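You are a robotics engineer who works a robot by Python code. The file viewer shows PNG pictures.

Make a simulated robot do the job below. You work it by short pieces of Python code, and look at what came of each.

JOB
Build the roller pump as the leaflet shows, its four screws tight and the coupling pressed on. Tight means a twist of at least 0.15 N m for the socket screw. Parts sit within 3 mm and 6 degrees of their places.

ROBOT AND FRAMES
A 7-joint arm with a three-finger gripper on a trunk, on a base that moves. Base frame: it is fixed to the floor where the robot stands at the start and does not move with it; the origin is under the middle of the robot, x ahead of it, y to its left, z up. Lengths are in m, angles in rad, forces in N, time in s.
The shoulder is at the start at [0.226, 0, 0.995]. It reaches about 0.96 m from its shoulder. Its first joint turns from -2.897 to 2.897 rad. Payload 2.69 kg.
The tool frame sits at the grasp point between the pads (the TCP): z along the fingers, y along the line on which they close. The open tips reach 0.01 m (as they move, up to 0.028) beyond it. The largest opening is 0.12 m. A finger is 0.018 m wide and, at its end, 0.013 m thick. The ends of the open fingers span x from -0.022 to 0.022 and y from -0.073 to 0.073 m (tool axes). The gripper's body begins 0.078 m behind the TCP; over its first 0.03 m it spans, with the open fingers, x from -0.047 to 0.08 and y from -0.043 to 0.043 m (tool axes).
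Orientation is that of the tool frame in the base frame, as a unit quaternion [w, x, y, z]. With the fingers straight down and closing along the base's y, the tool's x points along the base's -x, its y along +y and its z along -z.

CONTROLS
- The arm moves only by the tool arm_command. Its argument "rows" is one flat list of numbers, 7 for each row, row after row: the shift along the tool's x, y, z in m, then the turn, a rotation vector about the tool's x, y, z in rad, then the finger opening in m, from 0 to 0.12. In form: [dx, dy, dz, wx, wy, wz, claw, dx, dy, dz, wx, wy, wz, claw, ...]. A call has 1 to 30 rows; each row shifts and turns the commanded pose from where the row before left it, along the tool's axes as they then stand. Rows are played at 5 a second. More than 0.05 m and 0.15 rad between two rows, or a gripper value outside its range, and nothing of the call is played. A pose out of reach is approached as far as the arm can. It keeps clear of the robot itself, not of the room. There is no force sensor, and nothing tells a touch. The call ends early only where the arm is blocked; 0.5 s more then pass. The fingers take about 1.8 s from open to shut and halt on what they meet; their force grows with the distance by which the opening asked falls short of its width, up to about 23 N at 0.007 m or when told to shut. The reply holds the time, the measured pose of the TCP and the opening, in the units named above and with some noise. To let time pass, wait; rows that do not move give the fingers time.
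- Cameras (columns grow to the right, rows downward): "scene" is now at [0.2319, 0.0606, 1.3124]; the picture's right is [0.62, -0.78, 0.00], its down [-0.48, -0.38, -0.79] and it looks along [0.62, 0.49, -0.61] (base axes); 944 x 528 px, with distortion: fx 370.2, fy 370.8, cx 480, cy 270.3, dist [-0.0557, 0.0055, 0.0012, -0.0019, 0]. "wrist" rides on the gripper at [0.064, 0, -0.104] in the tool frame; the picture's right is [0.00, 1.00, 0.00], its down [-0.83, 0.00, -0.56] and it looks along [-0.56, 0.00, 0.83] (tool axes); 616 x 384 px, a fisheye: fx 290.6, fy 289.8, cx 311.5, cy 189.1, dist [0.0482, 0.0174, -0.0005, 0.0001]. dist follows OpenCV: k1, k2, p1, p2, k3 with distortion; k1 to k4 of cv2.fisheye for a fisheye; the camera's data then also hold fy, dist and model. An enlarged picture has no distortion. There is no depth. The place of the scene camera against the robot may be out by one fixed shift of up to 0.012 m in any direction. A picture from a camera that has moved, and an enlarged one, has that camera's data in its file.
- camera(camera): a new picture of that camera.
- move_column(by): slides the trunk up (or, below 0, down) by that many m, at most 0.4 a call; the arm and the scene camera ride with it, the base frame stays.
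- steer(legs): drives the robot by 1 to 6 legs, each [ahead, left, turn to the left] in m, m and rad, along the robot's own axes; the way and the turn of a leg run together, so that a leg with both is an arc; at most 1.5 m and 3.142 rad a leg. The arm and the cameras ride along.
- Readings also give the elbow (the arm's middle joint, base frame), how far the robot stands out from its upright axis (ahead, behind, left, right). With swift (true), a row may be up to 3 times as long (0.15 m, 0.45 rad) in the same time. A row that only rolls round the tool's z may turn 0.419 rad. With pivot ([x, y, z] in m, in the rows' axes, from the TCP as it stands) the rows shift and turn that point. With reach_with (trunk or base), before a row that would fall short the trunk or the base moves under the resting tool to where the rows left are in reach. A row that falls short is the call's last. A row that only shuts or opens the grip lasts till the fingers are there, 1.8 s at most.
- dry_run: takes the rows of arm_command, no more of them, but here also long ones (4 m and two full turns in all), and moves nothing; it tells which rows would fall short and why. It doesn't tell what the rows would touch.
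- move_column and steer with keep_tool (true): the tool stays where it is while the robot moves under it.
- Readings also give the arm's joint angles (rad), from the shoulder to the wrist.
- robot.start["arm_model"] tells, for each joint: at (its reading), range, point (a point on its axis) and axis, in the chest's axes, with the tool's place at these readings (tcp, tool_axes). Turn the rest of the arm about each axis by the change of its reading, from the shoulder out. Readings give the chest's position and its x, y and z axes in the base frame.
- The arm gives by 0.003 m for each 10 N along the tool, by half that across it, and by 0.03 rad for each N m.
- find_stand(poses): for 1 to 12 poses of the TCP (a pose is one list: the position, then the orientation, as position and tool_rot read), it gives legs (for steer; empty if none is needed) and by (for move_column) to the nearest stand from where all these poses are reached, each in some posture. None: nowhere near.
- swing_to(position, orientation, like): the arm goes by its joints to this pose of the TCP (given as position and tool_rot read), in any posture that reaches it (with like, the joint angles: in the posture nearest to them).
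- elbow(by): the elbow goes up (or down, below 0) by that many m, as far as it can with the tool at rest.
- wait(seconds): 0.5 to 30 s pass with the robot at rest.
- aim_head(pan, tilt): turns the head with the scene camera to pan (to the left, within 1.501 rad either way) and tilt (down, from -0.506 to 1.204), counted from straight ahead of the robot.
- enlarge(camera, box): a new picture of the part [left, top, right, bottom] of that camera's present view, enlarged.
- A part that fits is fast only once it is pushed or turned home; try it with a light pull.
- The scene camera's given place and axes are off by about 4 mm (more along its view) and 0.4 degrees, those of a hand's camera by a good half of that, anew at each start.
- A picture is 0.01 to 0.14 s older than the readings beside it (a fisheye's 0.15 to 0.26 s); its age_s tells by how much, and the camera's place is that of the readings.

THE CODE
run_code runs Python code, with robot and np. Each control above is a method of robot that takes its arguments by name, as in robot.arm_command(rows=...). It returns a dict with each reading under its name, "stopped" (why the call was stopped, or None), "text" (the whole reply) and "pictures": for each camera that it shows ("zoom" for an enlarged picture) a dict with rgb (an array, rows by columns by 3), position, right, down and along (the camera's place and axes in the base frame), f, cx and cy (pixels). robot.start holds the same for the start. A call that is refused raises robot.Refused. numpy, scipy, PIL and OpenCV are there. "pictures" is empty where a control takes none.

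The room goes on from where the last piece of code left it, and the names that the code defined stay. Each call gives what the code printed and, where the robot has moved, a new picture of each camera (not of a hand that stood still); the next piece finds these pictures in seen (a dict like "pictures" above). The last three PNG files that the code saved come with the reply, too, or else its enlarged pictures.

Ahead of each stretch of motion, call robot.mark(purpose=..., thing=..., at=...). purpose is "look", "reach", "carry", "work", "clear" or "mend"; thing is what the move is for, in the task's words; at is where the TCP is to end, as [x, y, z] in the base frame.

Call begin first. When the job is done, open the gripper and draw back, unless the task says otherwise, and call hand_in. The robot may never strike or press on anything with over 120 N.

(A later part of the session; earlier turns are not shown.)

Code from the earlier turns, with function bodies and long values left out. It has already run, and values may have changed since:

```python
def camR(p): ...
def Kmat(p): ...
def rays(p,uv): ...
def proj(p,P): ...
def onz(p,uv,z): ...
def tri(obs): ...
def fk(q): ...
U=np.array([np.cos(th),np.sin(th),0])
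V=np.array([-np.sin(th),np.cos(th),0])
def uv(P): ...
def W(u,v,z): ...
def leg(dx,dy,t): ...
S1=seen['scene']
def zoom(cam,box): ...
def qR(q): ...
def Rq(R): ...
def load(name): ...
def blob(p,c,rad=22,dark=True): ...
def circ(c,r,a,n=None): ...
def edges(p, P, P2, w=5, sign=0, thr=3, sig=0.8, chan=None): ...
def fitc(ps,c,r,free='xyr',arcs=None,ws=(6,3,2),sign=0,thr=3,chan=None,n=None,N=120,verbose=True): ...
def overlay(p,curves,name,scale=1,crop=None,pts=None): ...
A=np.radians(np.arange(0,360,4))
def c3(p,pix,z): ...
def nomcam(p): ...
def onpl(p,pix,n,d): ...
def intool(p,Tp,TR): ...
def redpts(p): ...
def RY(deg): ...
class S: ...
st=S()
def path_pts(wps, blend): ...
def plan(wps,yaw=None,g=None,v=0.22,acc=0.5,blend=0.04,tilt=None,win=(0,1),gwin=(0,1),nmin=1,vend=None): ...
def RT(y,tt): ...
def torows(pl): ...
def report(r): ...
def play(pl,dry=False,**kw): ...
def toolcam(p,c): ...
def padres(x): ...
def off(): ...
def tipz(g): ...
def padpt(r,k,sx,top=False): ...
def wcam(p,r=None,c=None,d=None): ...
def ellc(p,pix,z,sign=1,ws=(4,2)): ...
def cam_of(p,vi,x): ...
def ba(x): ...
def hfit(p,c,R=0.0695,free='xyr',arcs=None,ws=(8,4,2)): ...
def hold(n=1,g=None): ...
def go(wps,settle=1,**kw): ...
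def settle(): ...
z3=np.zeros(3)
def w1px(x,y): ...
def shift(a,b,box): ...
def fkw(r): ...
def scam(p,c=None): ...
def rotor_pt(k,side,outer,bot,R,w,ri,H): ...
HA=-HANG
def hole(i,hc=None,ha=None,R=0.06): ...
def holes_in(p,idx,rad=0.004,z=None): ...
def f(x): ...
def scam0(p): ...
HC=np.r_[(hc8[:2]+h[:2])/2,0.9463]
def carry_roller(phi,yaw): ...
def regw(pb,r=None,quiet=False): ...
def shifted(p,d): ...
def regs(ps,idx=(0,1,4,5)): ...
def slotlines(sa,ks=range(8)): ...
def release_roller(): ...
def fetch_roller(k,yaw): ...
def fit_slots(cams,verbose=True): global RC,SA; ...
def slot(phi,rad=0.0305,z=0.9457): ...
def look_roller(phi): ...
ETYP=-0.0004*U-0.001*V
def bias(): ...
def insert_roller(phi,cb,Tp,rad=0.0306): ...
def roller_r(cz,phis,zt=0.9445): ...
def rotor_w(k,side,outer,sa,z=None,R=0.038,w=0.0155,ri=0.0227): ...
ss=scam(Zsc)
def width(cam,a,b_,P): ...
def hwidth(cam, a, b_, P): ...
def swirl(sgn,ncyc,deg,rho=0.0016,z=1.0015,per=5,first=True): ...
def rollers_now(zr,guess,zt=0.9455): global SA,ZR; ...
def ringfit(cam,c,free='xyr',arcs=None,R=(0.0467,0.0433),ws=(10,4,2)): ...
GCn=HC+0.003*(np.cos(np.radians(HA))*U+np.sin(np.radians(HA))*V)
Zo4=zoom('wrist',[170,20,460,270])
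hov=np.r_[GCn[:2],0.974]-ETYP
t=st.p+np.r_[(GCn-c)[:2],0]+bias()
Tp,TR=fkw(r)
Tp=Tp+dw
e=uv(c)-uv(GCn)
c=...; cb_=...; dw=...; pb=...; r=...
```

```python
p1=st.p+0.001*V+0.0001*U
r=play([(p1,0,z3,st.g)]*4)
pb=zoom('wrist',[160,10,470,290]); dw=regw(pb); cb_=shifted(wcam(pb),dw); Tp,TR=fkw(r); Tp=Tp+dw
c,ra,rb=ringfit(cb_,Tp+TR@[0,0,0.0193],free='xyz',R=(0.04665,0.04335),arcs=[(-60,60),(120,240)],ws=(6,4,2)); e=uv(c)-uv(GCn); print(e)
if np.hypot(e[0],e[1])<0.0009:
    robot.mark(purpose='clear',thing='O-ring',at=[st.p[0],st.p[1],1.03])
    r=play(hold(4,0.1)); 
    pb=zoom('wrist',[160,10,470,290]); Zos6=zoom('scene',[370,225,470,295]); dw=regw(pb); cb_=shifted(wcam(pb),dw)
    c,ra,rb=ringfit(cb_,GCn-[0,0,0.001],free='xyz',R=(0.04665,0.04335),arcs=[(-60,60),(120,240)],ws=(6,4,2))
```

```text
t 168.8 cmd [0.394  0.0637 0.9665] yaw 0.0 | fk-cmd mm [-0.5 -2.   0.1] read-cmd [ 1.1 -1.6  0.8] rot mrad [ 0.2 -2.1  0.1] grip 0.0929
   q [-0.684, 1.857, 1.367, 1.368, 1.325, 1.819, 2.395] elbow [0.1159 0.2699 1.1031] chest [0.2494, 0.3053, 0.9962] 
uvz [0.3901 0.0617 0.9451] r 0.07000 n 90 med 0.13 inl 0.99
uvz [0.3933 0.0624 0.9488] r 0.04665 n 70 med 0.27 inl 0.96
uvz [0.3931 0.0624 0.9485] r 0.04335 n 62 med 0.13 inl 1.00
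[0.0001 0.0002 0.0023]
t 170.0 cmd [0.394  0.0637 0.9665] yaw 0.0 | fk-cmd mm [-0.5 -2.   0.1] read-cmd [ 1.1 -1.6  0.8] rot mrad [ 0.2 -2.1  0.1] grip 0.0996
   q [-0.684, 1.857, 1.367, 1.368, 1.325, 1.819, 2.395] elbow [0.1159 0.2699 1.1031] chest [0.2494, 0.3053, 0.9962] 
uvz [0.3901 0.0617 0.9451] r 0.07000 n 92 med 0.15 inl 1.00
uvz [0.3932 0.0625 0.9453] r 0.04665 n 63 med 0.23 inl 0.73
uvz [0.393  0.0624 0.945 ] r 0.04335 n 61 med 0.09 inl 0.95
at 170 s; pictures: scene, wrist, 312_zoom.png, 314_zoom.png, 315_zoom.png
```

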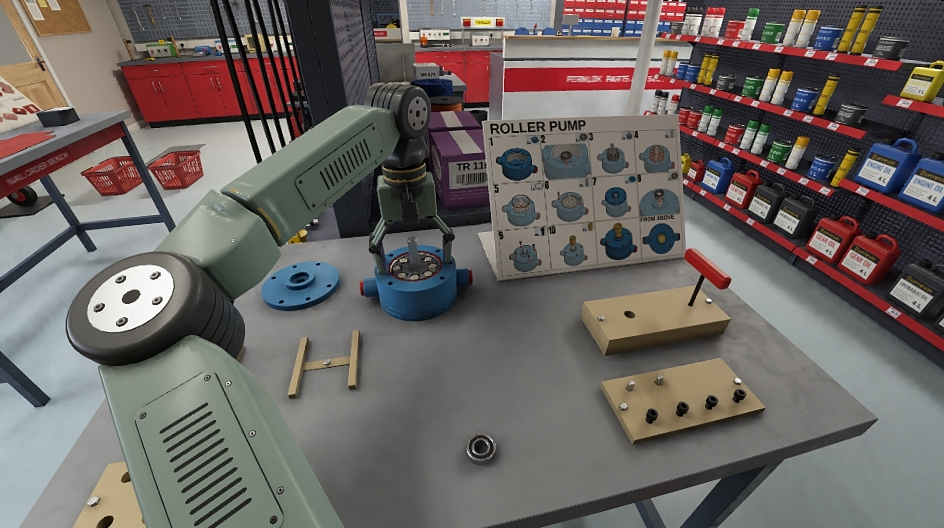

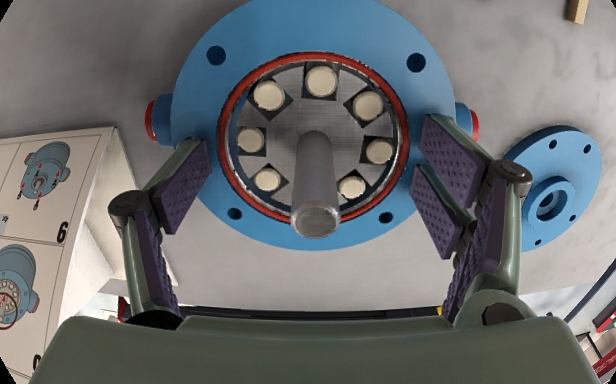

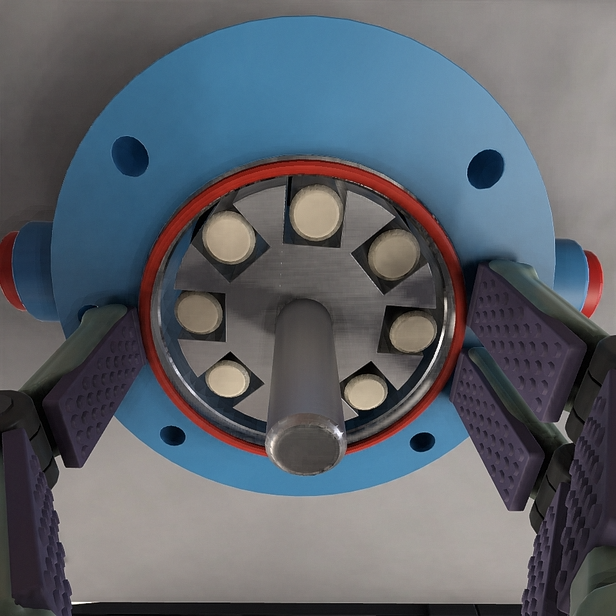

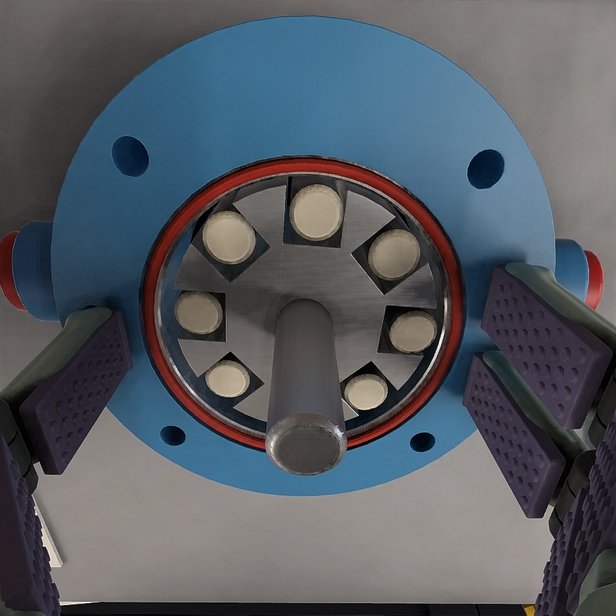

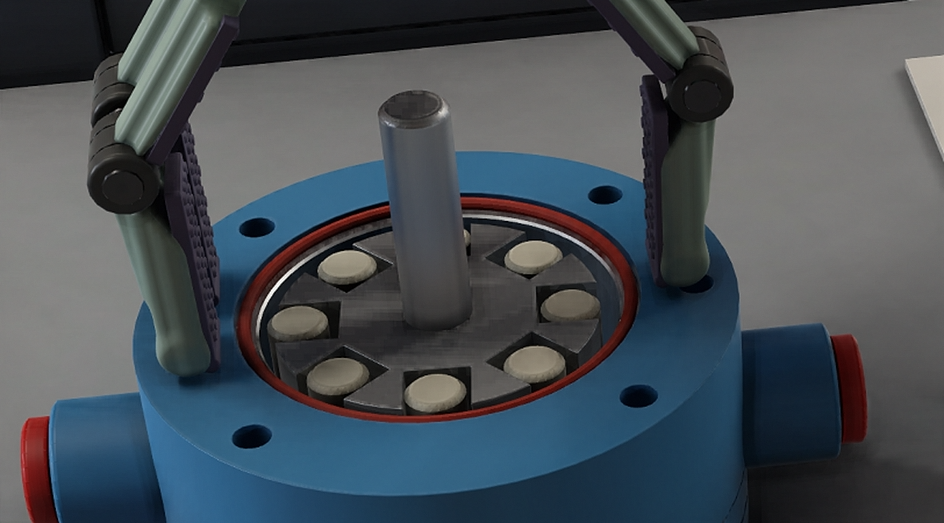

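```python
fit_slots([cb_]); roller_r(cb_,[45,90,135,180,225,270,315],zt=0.9455)
DW=[W(0.1148,-0.2054,0.903),W(0.1146,-0.25,0.903)]
GX=0.0065
hov=DW[0]+GX*U+[0,0,0.012+0.027]-ETYP
robot.mark(purpose='reach',thing='dowel pin',at=(hov-[0,0,0.019]).tolist())
r=go([np.r_[st.p[:2],1.055],W(0.25,-0.07,1.03),hov+[0,0,0.04],hov],yaw=0,g=0.02,blend=[0.025,0.08,0.03],gwin=(0.3,0.9),v=0.22,acc=0.4,settle=3); rd=r
Zd=zoom('wrist',[262,62,364,164]); Zd2=zoom('wrist',[120,0,400,200]); Zds=zoom('scene',[590,335,750,440])
```

```text
slots: angle -4.26, centre mm [0.01 0.44] n 165 inl 1.00
45 r mm 31.7 angle 39.4
90 r mm 32.5 angle 84.5
135 r mm 34.3 angle 130.5
180 r mm 36.2 angle 174.9
225 r mm 31.4 angle -140.1
270 r mm 30.7 angle -95.5
315 r mm 31.2 angle -50.6
t 173.7 cmd [ 0.1217 -0.2044  0.942 ] yaw 0.0 | fk-cmd mm [ 0.1 -3.  -0.3] read-cmd [ 0.4 -1.9 -0.9] rot mrad [ 1.3 -4.   3.6] grip 0.0206
   q [-0.314, 1.963, 1.319, 1.991, 1.115, 1.627, 1.396] elbow [0.1528 0.1506 1.1415] chest [0.2493, 0.3041, 0.995]
at 174 s; pictures: scene, wrist, 318_zoom.png, 319_zoom.png, 320_zoom.png
```

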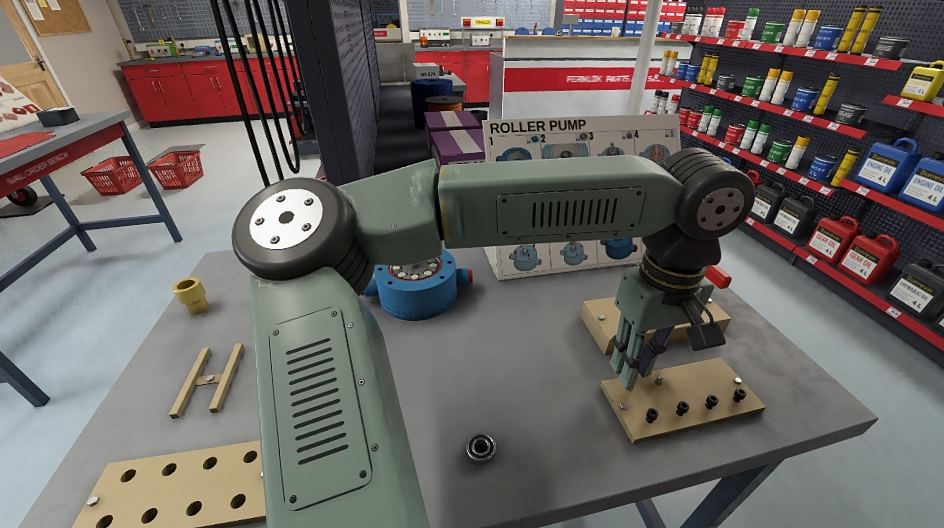

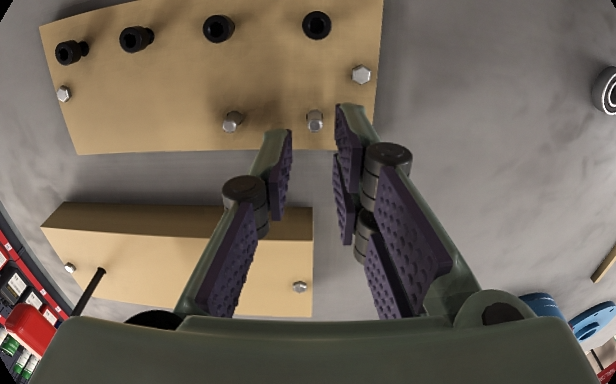

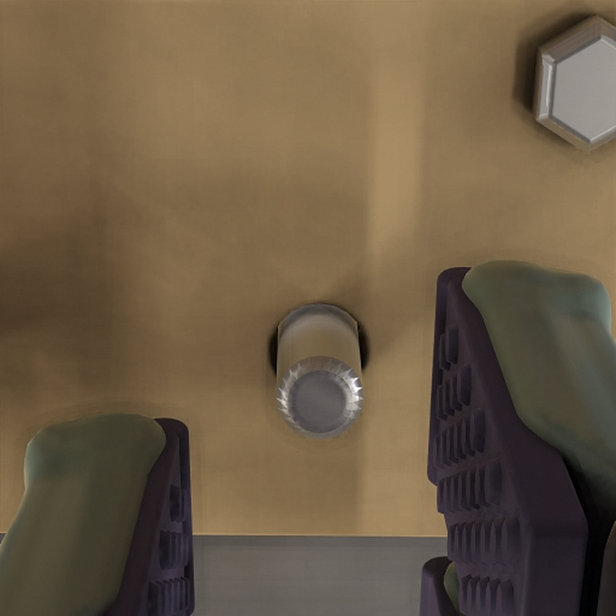

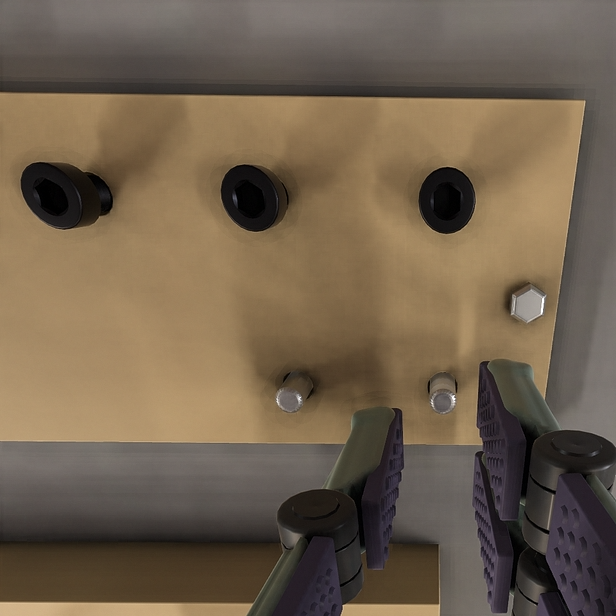

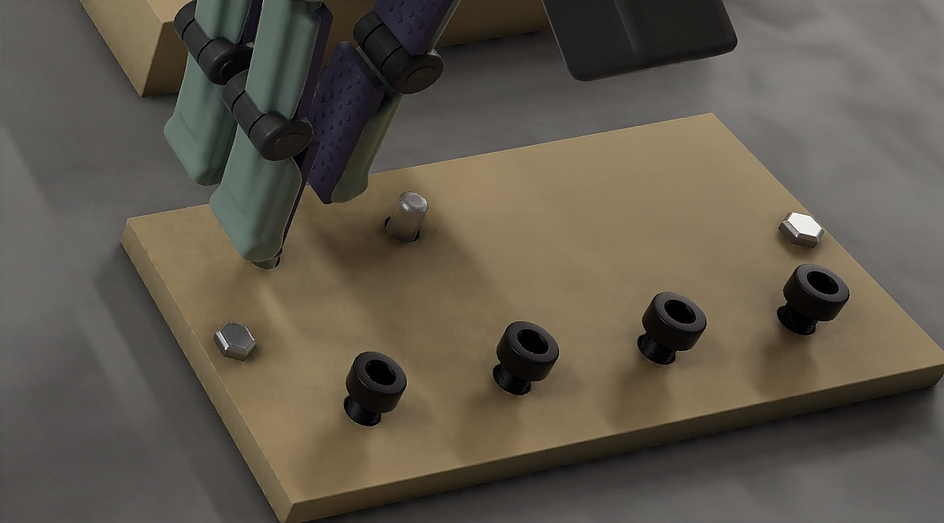

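```python
b2=wcam(Zd2); b1=wcam(Zd); Tp,TR=fkw(rd)
for n,a,b_ in [('d0',(442.5,399),(173,167)),('d1',(290,397),(332,138)),('s0',(447,200),(296,329)),('s1',(249,197),(468,296)),('s2',(49,195),(635,261)),('bolt',(527,303),(132,292)),('corner',(584,101),(197,480))]:
    X,e=tri([(b2,a),(ss,b_)]); print(n,uv(X),e)
for z in (0.902,0.904,0.906,0.908):
    print(z,uv(onz(b2,[(442.5,399),(290,397),(447,200),(249,197),(49,195)],z))[:,:2].ravel())
c,r_=c3(b1,[(276,395),(319,356),(363,395)],0.902); print('dowel shoulder',uv(c),r_, 'top',uv(onz(b1,(319.5,401),0.903)))
c,r_=c3(b1,[(268,348),(319,303),(369,348)],0.893); print('hole',uv(c),r_)
print('tool',uv(Tp))
```

```text
d0 [ 0.1145 -0.2061  0.9045] [0.0012, 0.0012]
d1 [ 0.1136 -0.2497  0.906 ] [0.0011, 0.0011]
s0 [ 0.0647 -0.2058  0.9111] [0.0008, 0.0008]
s1 [ 0.0643 -0.2499  0.9114] [0.0007, 0.0007]
s2 [ 0.0639 -0.2933  0.9132] [0.0006, 0.0006]
bolt [ 0.0896 -0.1828  0.8956] [0.0009, 0.0009]
corner [ 0.0453 -0.174   0.8928] [0.0006, 0.0006]
0.902 [ 0.1144 -0.2064  0.1141 -0.2514  0.0644 -0.2061  0.0641 -0.2535  0.0641 -0.3013]
0.904 [ 0.1136 -0.2065  0.1133 -0.2508  0.0643 -0.2061  0.0641 -0.2529  0.064  -0.3   ]
0.906 [ 0.1128 -0.2065  0.1126 -0.2502  0.0642 -0.2061  0.064  -0.2522  0.064  -0.2987]
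0.908 [ 0.112  -0.2065  0.1118 -0.2496  0.0642 -0.2062  0.0639 -0.2516  0.0639 -0.2974]
dowel shoulder [ 0.1152 -0.2063  0.902 ] 0.0040272596647389905 top [[ 0.1151 -0.2063  0.903 ]]
hole [ 0.1142 -0.2064  0.893 ] 0.004898697144992581
tool [ 0.1218 -0.2074  0.9417]
at 174 s; pictures: none, as the robot has not moved
```

```python
DW=[W(0.1147,-0.2063,0.904),W(0.1145,-0.2512,0.904)]
def goto_fk(P,**kw):
    t=st.p+(P-fkw(st.r)[0]); return t
t=goto_fk(np.r_[(DW[0]+GX*U)[:2],0.9222])
r=go([np.r_[t[:2],0.935],t],g=0.016,v=0.04,blend=0.003,settle=3)
Zd3=zoom('wrist',[262,82,364,184]); b1=wcam(Zd3); Tp,TR=fkw(r)
c,r_=fitc(b1,DW[0]-[0,0,0.001],0.004,free='xy',arcs=[(-90,90)],ws=(12,5,2),thr=1); print('dowel in tool',TR.T@(c-Tp))
overlay(b1,[circ(c,0.004,A)],'a.png',1)
```

```text
t 175.0 cmd [ 0.1211 -0.2033  0.9225] yaw 0.0 | fk-cmd mm [ 0.6 -2.4 -0.1] read-cmd [ 1.3 -1.7 -1. ] rot mrad [ 2.6 -5.7  3.6] grip 0.0155
   q [-0.318, 1.943, 1.351, 2.021, 1.147, 1.599, 1.386] elbow [0.1548 0.1538 1.1345] chest [0.2493, 0.3042, 0.995] 
uvz [ 0.1151 -0.2061  0.903 ] r 0.00400 n 60 med 0.11 inl 1.00
dowel in tool [ 0.0068 -0.0004  0.0194]
at 175 s; pictures: scene, wrist, a.png
```

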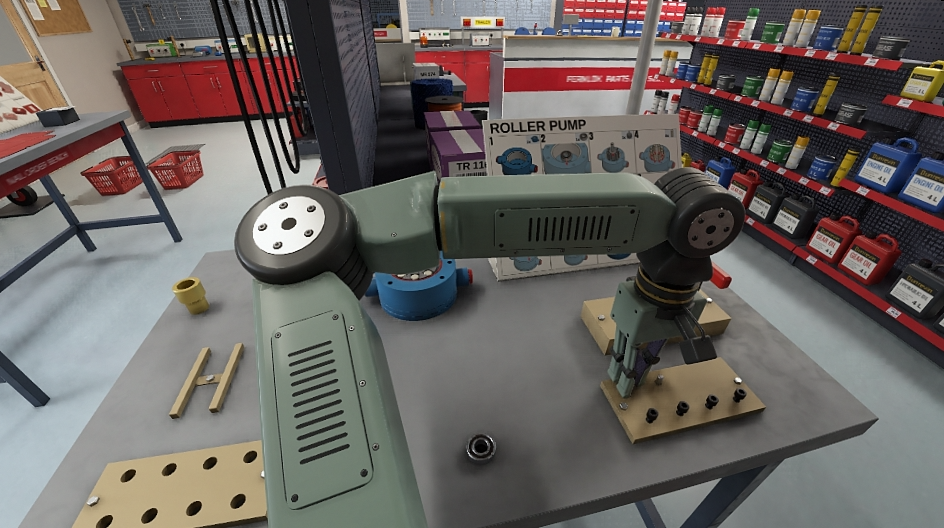

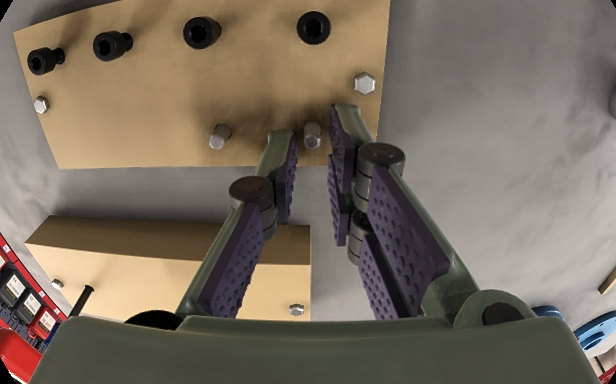

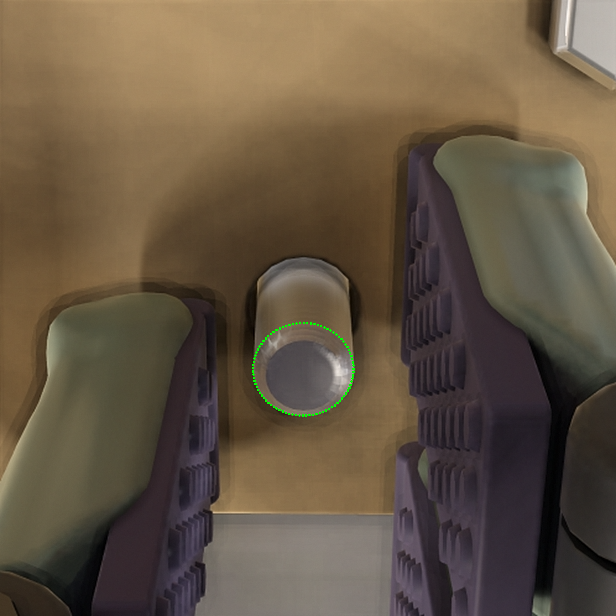

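```python
r=play(hold(4,0.0))
Zd4=zoom('wrist',[262,82,364,184]); b1=wcam(Zd4); Tp,TR=fkw(r)
c,r_=fitc(b1,DW[0]-[0,0,0.001],0.004,free='xy',arcs=[(-60,60)],ws=(12,5,2),thr=1); print('dowel in tool',TR.T@(c-Tp))
Zds=zoom('scene',[590,345,690,420])
```

```text
t 176.8 cmd [ 0.1211 -0.2033  0.9225] yaw 0.0 | fk-cmd mm [ 0.6 -2.4 -0.1] read-cmd [ 1.3 -1.7 -0.9] rot mrad [ 2.6 -5.7  3.6] grip 0.0082
   q [-0.318, 1.943, 1.351, 2.021, 1.147, 1.599, 1.386] elbow [0.1548 0.1538 1.1345] chest [0.2493, 0.3041, 0.995] 
uvz [ 0.1151 -0.2056  0.903 ] r 0.00400 n 40 med 0.11 inl 1.00
dowel in tool [0.0068 0.0001 0.0194]
at 177 s; pictures: scene, wrist, 326_zoom.png, 327_zoom.png
```

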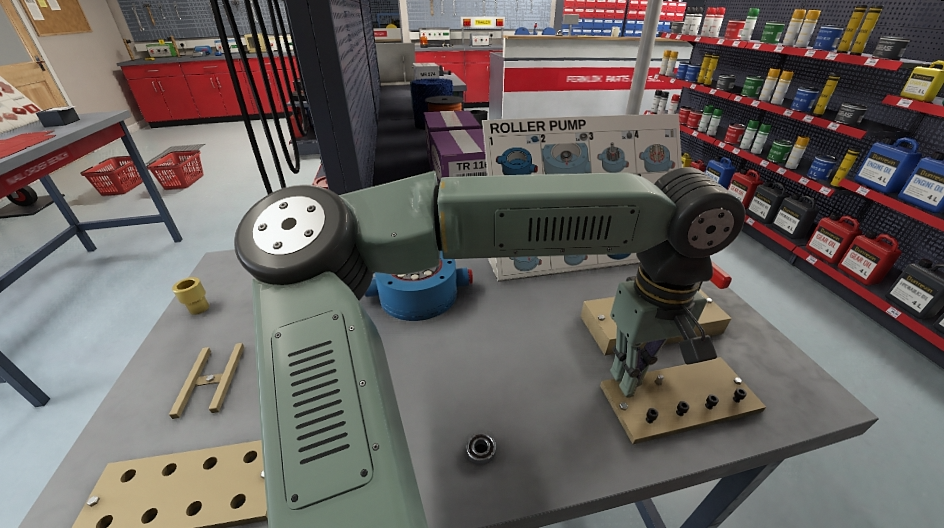

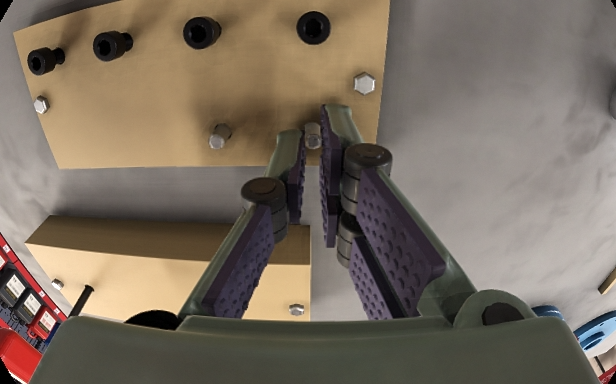

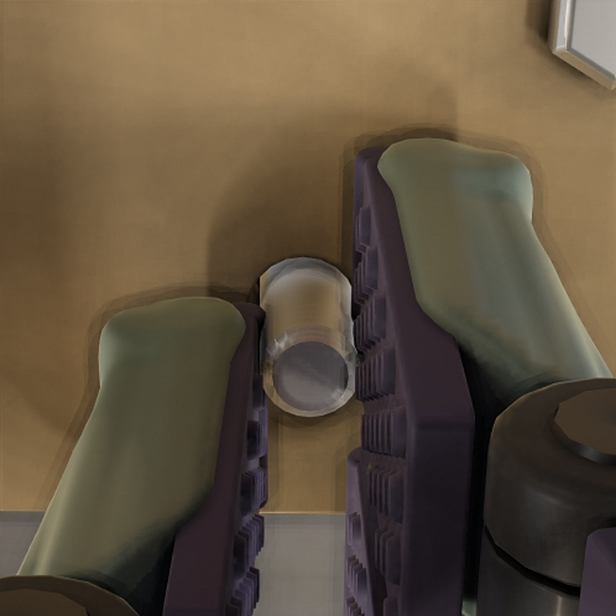

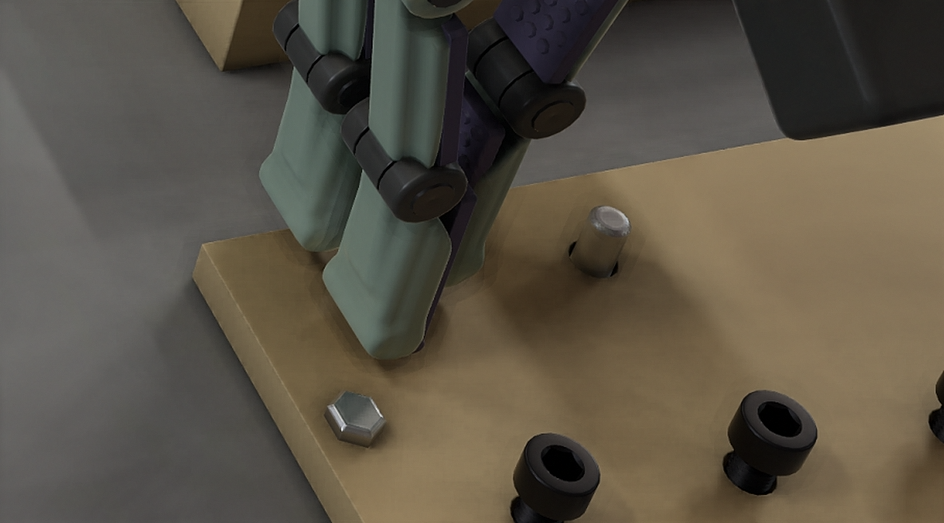

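```python
def carry_pin(i,thing,zb,gx,via=None,yaw=None,zc=1.025,zend=None):
    h_=hole(i); y=st.yaw if yaw is None else yaw
    hov=np.r_[h_[:2],0.9463+zb+0.004+ (zend or 0)]-RY(y)@[gx,0,0]-ETYP+0.0005*V
    robot.mark(purpose='carry',thing=thing,at=(hov-[0,0,0.015]).tolist())
    w_=[np.r_[st.p[:2],st.p[2]+0.055]]+(via or [])+[np.r_[hov[:2],max(zc,hov[2]+0.03)],hov]
    return go(w_,yaw=y,blend=[0.03]+[0.08]*len(via or [])+[0.02],v=0.22,acc=0.4,win=(0.2,0.8),settle=3)
r=carry_pin(1,'dowel pin',0.0424,0.0068)
Zd5=zoom('wrist',[262,72,364,174]); pb=zoom('wrist',[230,0,540,270]); ps=zoom('scene',[385,235,485,305])
```

```text
t 180.3 cmd [0.3958 0.0038 0.9927] yaw 0.0 | fk-cmd mm [-0.  -2.   2.1] read-cmd [-0.2 -2.1  1.5] rot mrad [ 0.9 -2.5  4.8] grip 0.0082
   q [-0.536, 1.873, 1.325, 1.279, 1.342, 1.883, 2.318] elbow [0.1366 0.2288 1.1065] chest [0.2493, 0.3041, 0.995]
at 180 s; pictures: scene, wrist, 330_zoom.png, 331_zoom.png, 332_zoom.png
```

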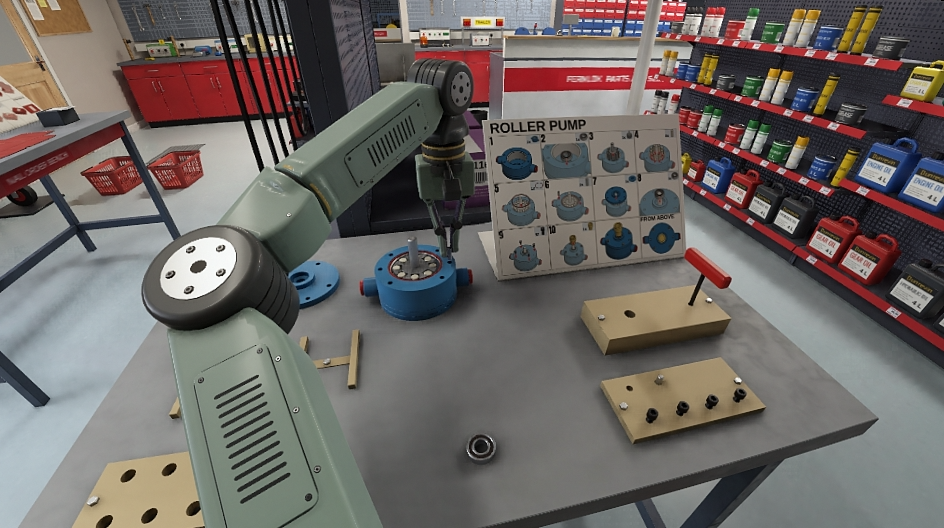

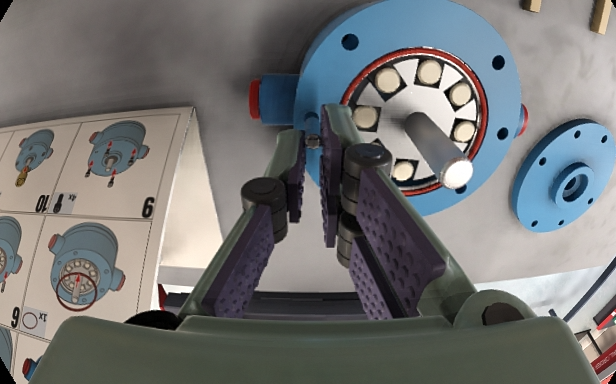

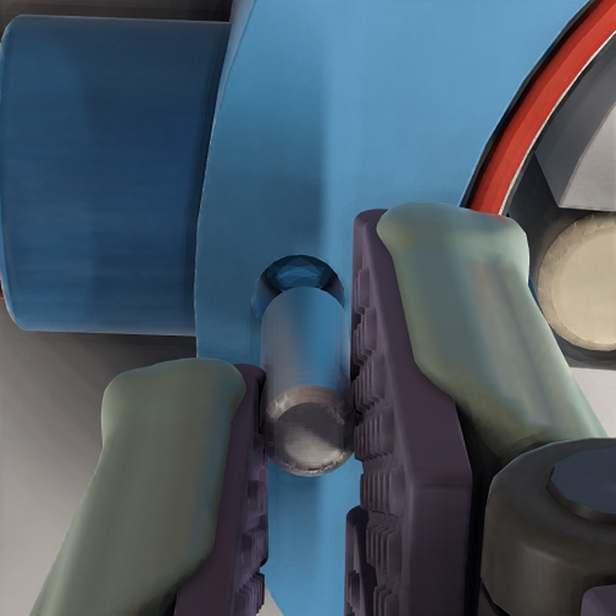

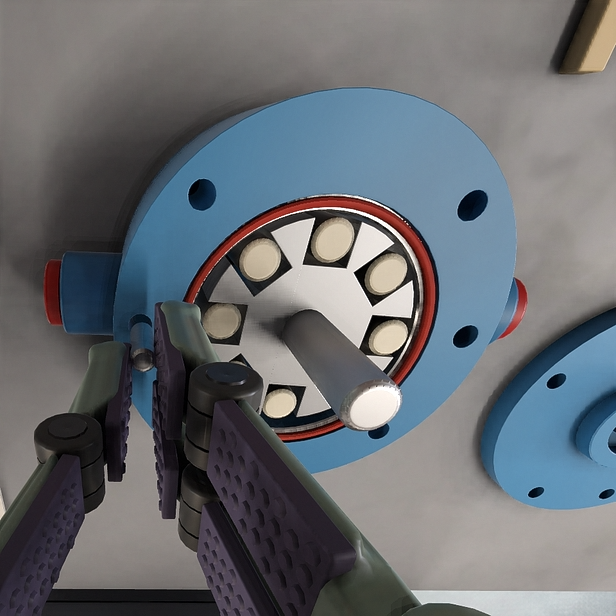

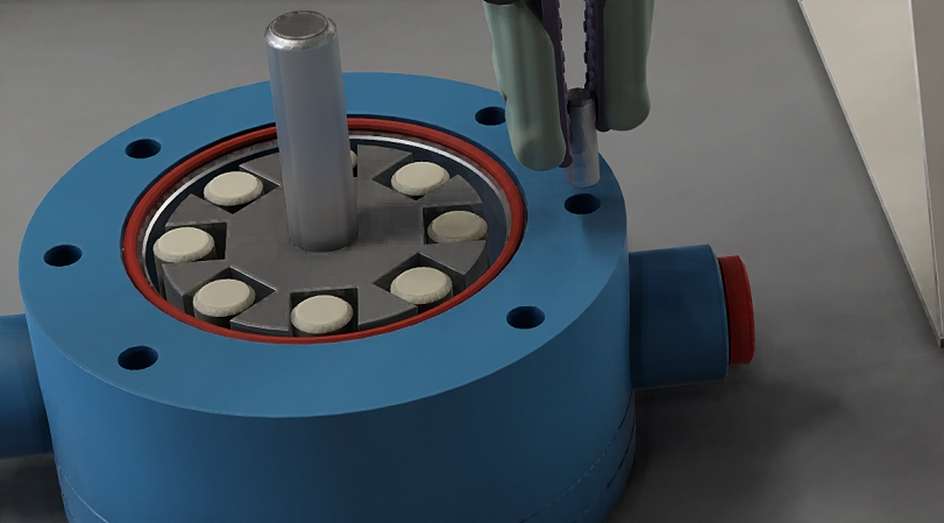

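```python
def look_pin(i,zb,gx,rad=0.004,rh=0.0043,pa=None,pb=None,ps=None,sign=0,ztop=0.9463,use_scene=True,harc=70):
    pa=pa or zoom('wrist',[262,72,364,174]); pb=pb or zoom('wrist',[100,0,540,290])
    h_=np.r_[hole(i)[:2],ztop]; y=st.yaw
    if ps is None:
        c=proj(scam(S1),h_)[0]; ps=zoom('scene',[c[0]-50,c[1]-45,c[0]+50,c[1]+25])
    dw=regw(pb) if ztop<0.95 else regc(pb); cw=shifted(wcam(pa),dw); Tp,TR=fkw(st.r); Tp=Tp+dw
    hw_,_=fitc(cw,h_,rh,free='xy',arcs=[(180+y-harc,180+y+harc)],ws=(10,4,2),sign=1,N=160)
    print('hole seen - nominal mm',np.round(1e3*(uv(hw_)-uv(h_)),2))
    cb,_=fitc(cw,Tp+TR@[gx,0,zb-0.001],rad,free='xy',arcs=[(180+y-75,180+y+75)],ws=(14,5,2),sign=sign,thr=1,N=160)
    print('wrist only: bottom in tool',TR.T@(cb-Tp),'hole-bottom mm',np.round(1e3*(uv(hw_)-uv(cb)),2))
    cs_=scam(ps)
    if use_scene:
        q,n=blob(cs_,proj(cs_,h_)[0] if 'hs_px' not in dir() else 0,1) if False else (None,None)
        hs_,_=fitc(cs_,h_,rh,free='xy',ws=(14,5,2),sign=1,N=60,arcs=[(70,290)]); cs_=shifted(cs_,hw_-hs_)
        cb2,_=fitc([cw,cs_],cb,rad,free='xyz',arcs=[[(180+y-75,180+y+75)],[(105,255)]],ws=(6,3,2),sign=sign,thr=1,N=160)
        print('both: bottom in tool',TR.T@(cb2-Tp),'hole-bottom mm',np.round(1e3*(uv(hw_)-uv(cb2)),2))
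    else: cb2=cb
    c=proj(cw,hw_)[0].astype(int); overlay(cw,[circ(hw_,rh,A[::2]),circ(cb2,rad,A[::2])],'a.png',2.5,(c[0]-130,c[1]-90,c[0]+130,c[1]+210))
    c=proj(cs_,hw_)[0].astype(int); overlay(cs_,[circ(hw_,rh,A[::3]),circ(cb2,rad,A[::3])],'b.png',4,(c[0]-90,c[1]-140,c[0]+90,c[1]+40))
    return hw_,cb2,Tp
hw_,cb2,Tp=look_pin(1,0.0424,0.0068,pa=Zd5,pb=pb,ps=ps)
```

```text
uvz [0.3901 0.061  0.9461] r 0.07000 n 85 med 0.10 inl 0.96
uvz [0.3888 0.0023 0.9463] r 0.00430 n 62 med 0.14 inl 0.98
hole seen - nominal mm [ 0.16 -0.05  0.  ]
uvz [0.3889 0.0028 0.9535] r 0.00400 n 63 med 0.09 inl 0.95
wrist only: bottom in tool [ 0.007  -0.0004  0.0414] hole-bottom mm [-0.18 -0.51 -7.22]
uvz [0.388  0.001  0.9463] r 0.00430 n 36 med 0.09 inl 0.97
uvz [0.3889 0.0028 0.9537] r 0.00400 n 101 med 0.16 inl 0.77
both: bottom in tool [ 0.007  -0.0004  0.0412] hole-bottom mm [-0.12 -0.51 -7.38]
at 180 s; pictures: a.png, b.png
```

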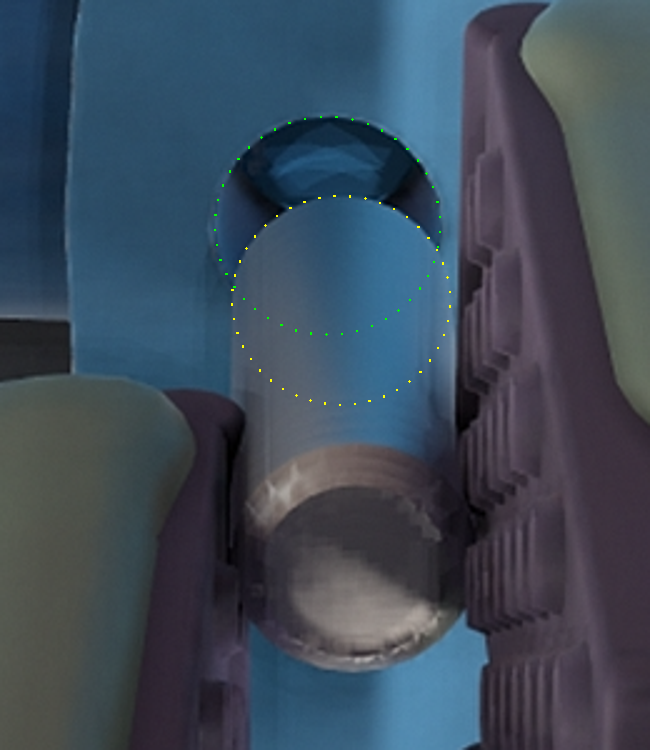

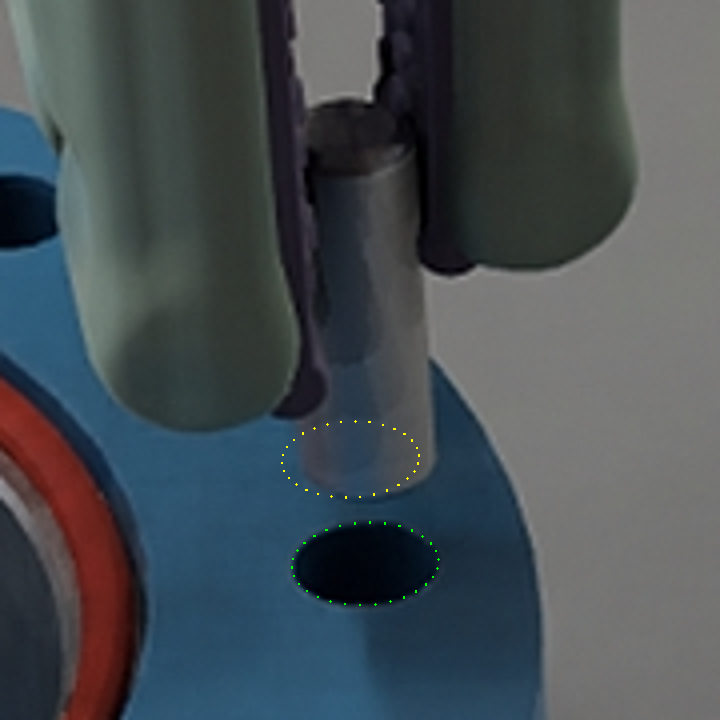

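```python
settle()
hw_,cb2,Tp=look_pin(1,0.0424,0.0068)
```

```text
t 180.8 cmd [0.3958 0.0038 0.9927] yaw 0.0 | fk-cmd mm [-0.  -2.   2.1] read-cmd [-0.2 -2.1  1.5] rot mrad [ 0.9 -2.5  4.8] grip 0.0082
   q [-0.536, 1.873, 1.325, 1.279, 1.342, 1.883, 2.318] elbow [0.1366 0.2288 1.1065] chest [0.2493, 0.3042, 0.995] 
uvz [0.3902 0.0619 0.9463] r 0.07000 n 83 med 0.09 inl 0.98
uvz [0.3888 0.0024 0.9463] r 0.00430 n 61 med 0.18 inl 0.97
hole seen - nominal mm [0.2  0.02 0.  ]
uvz [0.3888 0.0019 0.9534] r 0.00400 n 66 med 0.08 inl 1.00
wrist only: bottom in tool [ 0.007  -0.0003  0.0414] hole-bottom mm [-0.03  0.45 -7.07]
uvz [0.3879 0.001  0.9463] r 0.00430 n 36 med 0.07 inl 1.00
uvz [0.3887 0.0019 0.9538] r 0.00400 n 131 med 0.09 inl 0.94
both: bottom in tool [ 0.0071 -0.0003  0.041 ] hole-bottom mm [ 0.12  0.45 -7.5 ]
at 181 s; pictures: scene, wrist, a.png, b.png
```

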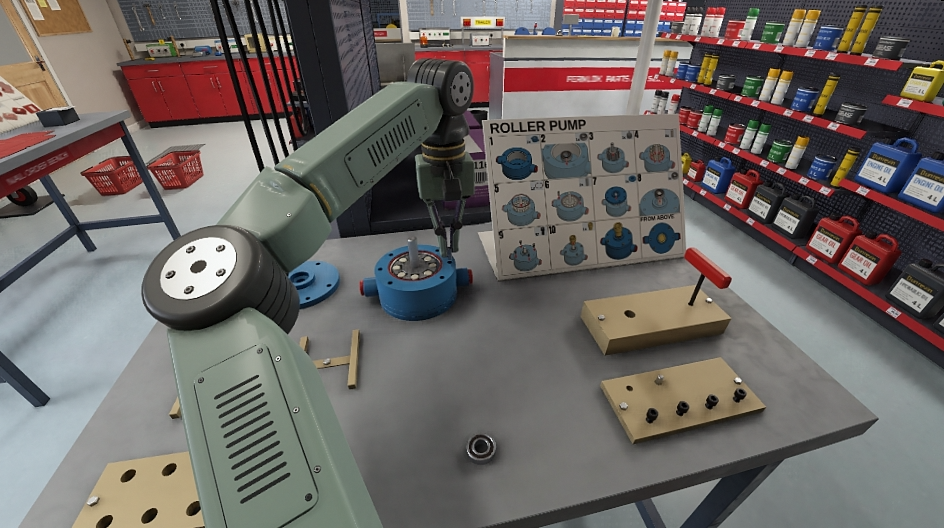

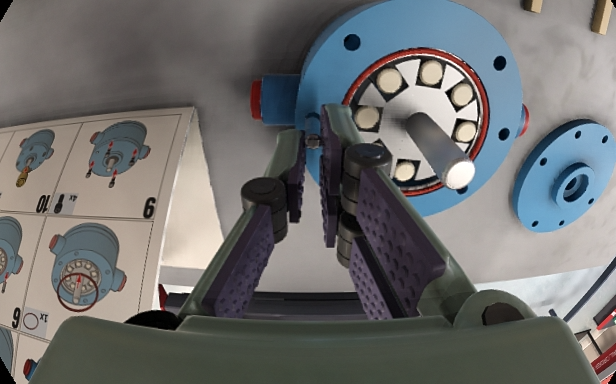

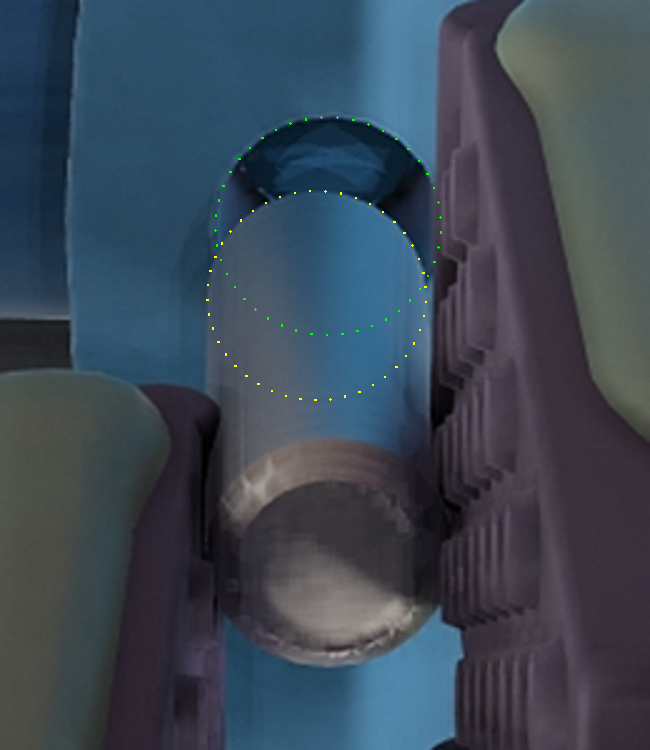

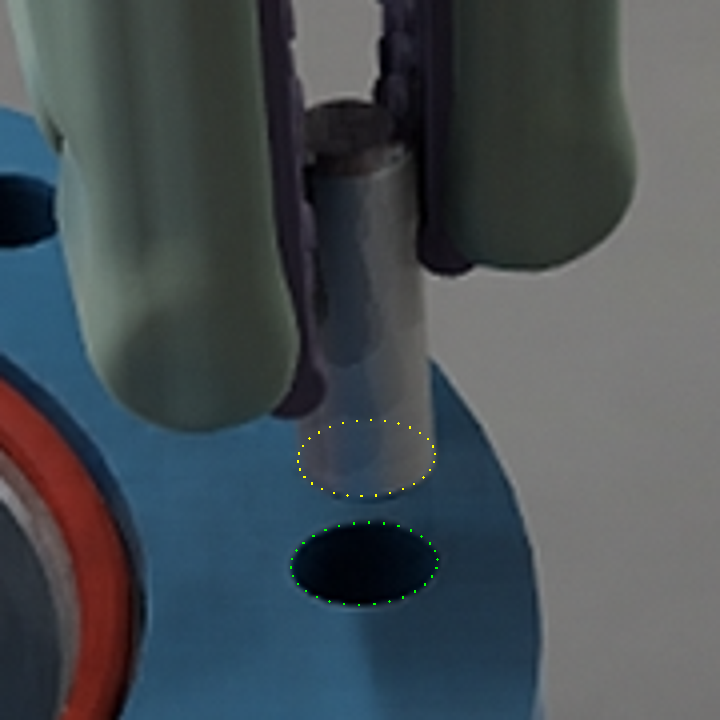

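```python
t=st.p+np.r_[(hw_-cb2)[:2],0]
r=go([t-[0,0,0.002],t-[0,0,0.0185]],v=0.02,blend=0.001,settle=4)
pa=zoom('wrist',[262,72,364,174]); pb=zoom('wrist',[100,0,540,290]); ps=zoom('scene',[405,235,485,295])
dw=regw(pb); Tp,TR=fkw(r); Tp=Tp+dw; cw=shifted(wcam(pa),dw)
c,r_=fitc(cw,Tp+TR@[0.0068,0,0.0194],0.004,free='xy',arcs=[(-60,60)],ws=(12,5,2),thr=1); print('dowel in tool',TR.T@(c-Tp),'tool',uv(Tp))
```

```text
t 182.6 cmd [0.3959 0.0043 0.9742] yaw 0.0 | fk-cmd mm [-0.2 -2.2  1.8] read-cmd [-0.3 -0.7  0.9] rot mrad [ 3.1 -1.5  3.3] grip 0.0082
   q [-0.548, 1.847, 1.339, 1.314, 1.356, 1.859, 2.307] elbow [0.1391 0.2327 1.0984] chest [0.2493, 0.3041, 0.995] 
uvz [0.39   0.0617 0.9462] r 0.07000 n 79 med 0.13 inl 0.95
uvz [0.3891 0.0027 0.9567] r 0.00400 n 40 med 0.12 inl 0.97
dowel in tool [0.0067 0.     0.0194] tool [0.3958 0.0027 0.9761]
at 183 s; pictures: scene, wrist, 340_zoom.png, 341_zoom.png, 342_zoom.png
```

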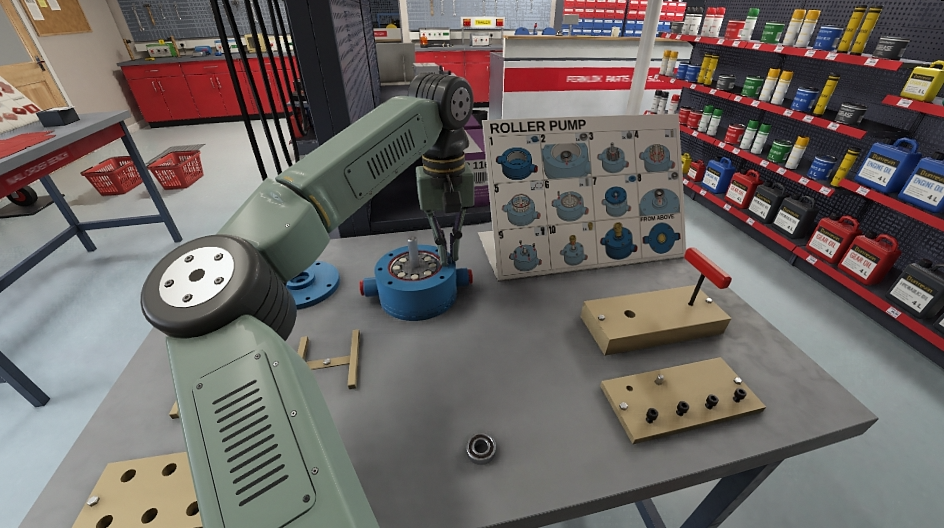

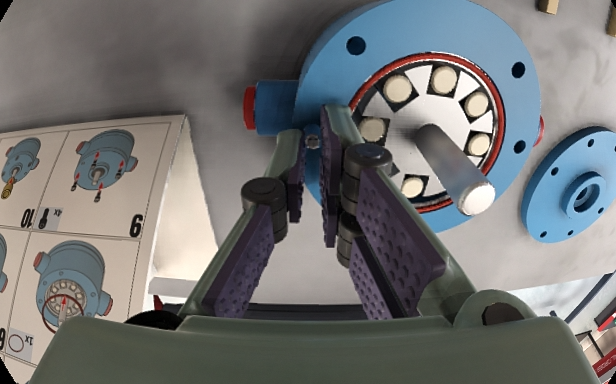

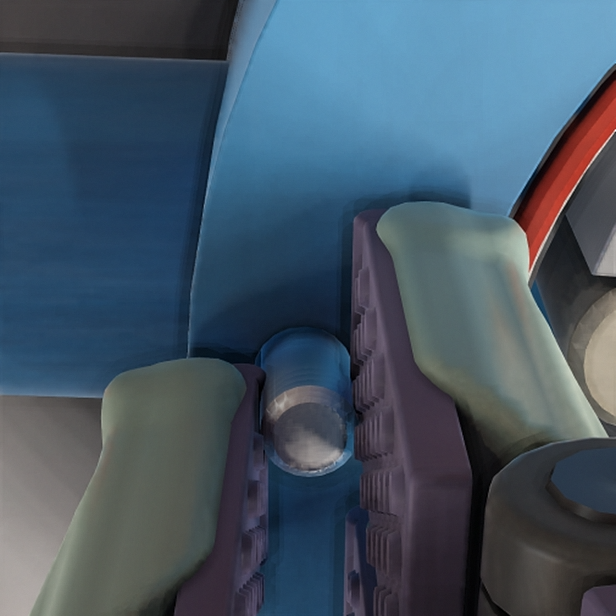

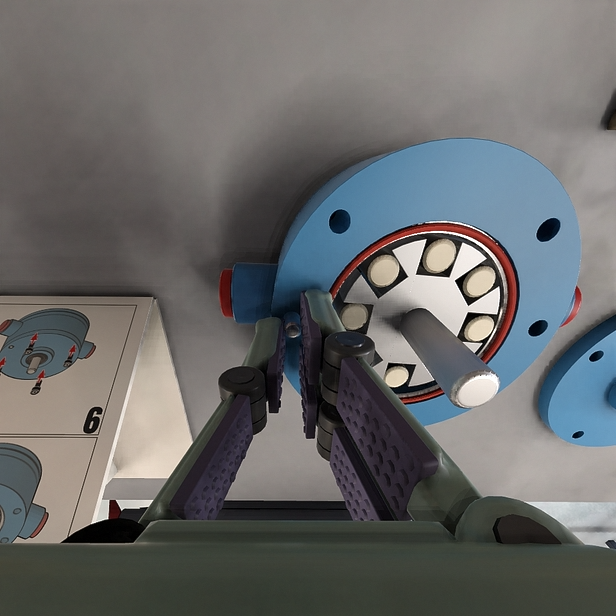

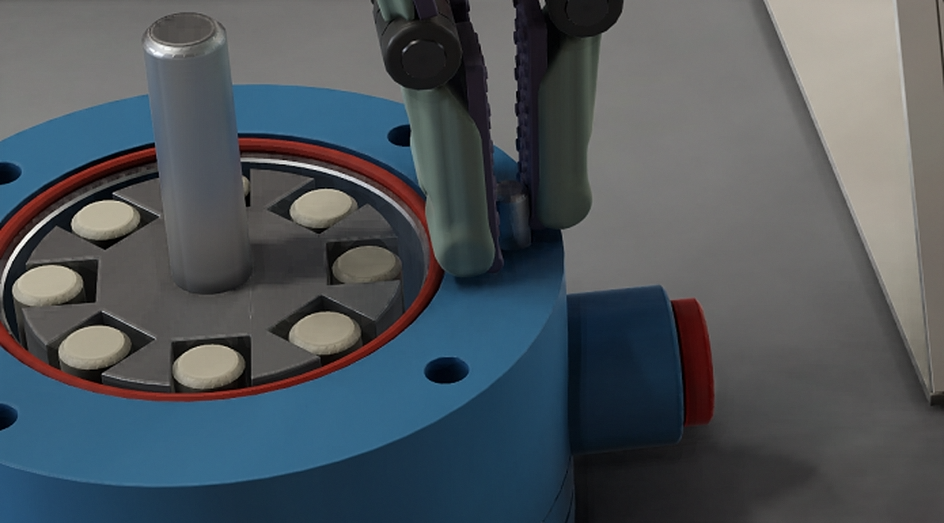

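```python
p0=st.p.copy()
r=play([(p0-[0,0,0.002],0,z3,0.0),(p0-[0,0,0.0035],0,z3,0.0)]+[(p0-[0,0,0.0035],0,z3,0.0)]*2)
robot.mark(purpose='clear',thing='dowel pin',at=[st.p[0],st.p[1],1.0])
r=play([(p0-[0,0,0.0015],0,z3,0.016)]*4)
def pin_top(i,z0=0.956):
    pa=zoom('wrist',[262,72,364,174]); pb=zoom('wrist',[100,0,540,290]); c=proj(scam(S1),hole(i))[0]; ps=zoom('scene',[c[0]-40,c[1]-35,c[0]+40,c[1]+20])
    dw=regw(pb); cw=shifted(wcam(pa),dw); y=st.yaw
    c,r_=fitc(cw,np.r_[hole(i)[:2],z0],0.004,free='xy',arcs=[(y-70,y+70)],ws=(20,8,3),thr=1); e=RY(y).T@(c-hole(i))
    Tp=fkw(st.r)[0]+dw; print('top z about %.4f'%(z0+0.001-e[0]*(Tp[2]+0.103-z0)/0.056),'offset',e)
pin_top(1)
```

```text
t 183.5 cmd [0.3959 0.0043 0.9707] yaw 0.0 | fk-cmd mm [ 0.5 -1.9  4.3] read-cmd [-0.5 -0.8  4.3] rot mrad [ 1.  -4.1  5. ] grip 0.0082
   q [-0.55, 1.845, 1.339, 1.316, 1.358, 1.855, 2.306] elbow [0.1401 0.234  1.1009] chest [0.2489, 0.3041, 0.9951] 
t 184.4 cmd [0.3959 0.0043 0.9727] yaw 0.0 | fk-cmd mm [-0.7 -3.4  2. ] read-cmd [ 0.  -3.   1.5] rot mrad [ 0.7 -3.6  1.7] grip 0.0151
   q [-0.55, 1.845, 1.339, 1.321, 1.356, 1.854, 2.304] elbow [0.1397 0.2334 1.1005] chest [0.2492, 0.304, 0.995] 
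uvz [0.3899 0.0619 0.9462] r 0.07000 n 81 med 0.13 inl 0.98
uvz [0.3893 0.0025 0.956 ] r 0.00400 n 46 med 0.10 inl 1.00
top z about 0.9585 offset [-0.0007  0.0002 -0.0097]
at 184 s; pictures: scene, wrist, 346_zoom.png, 347_zoom.png, 348_zoom.png
```

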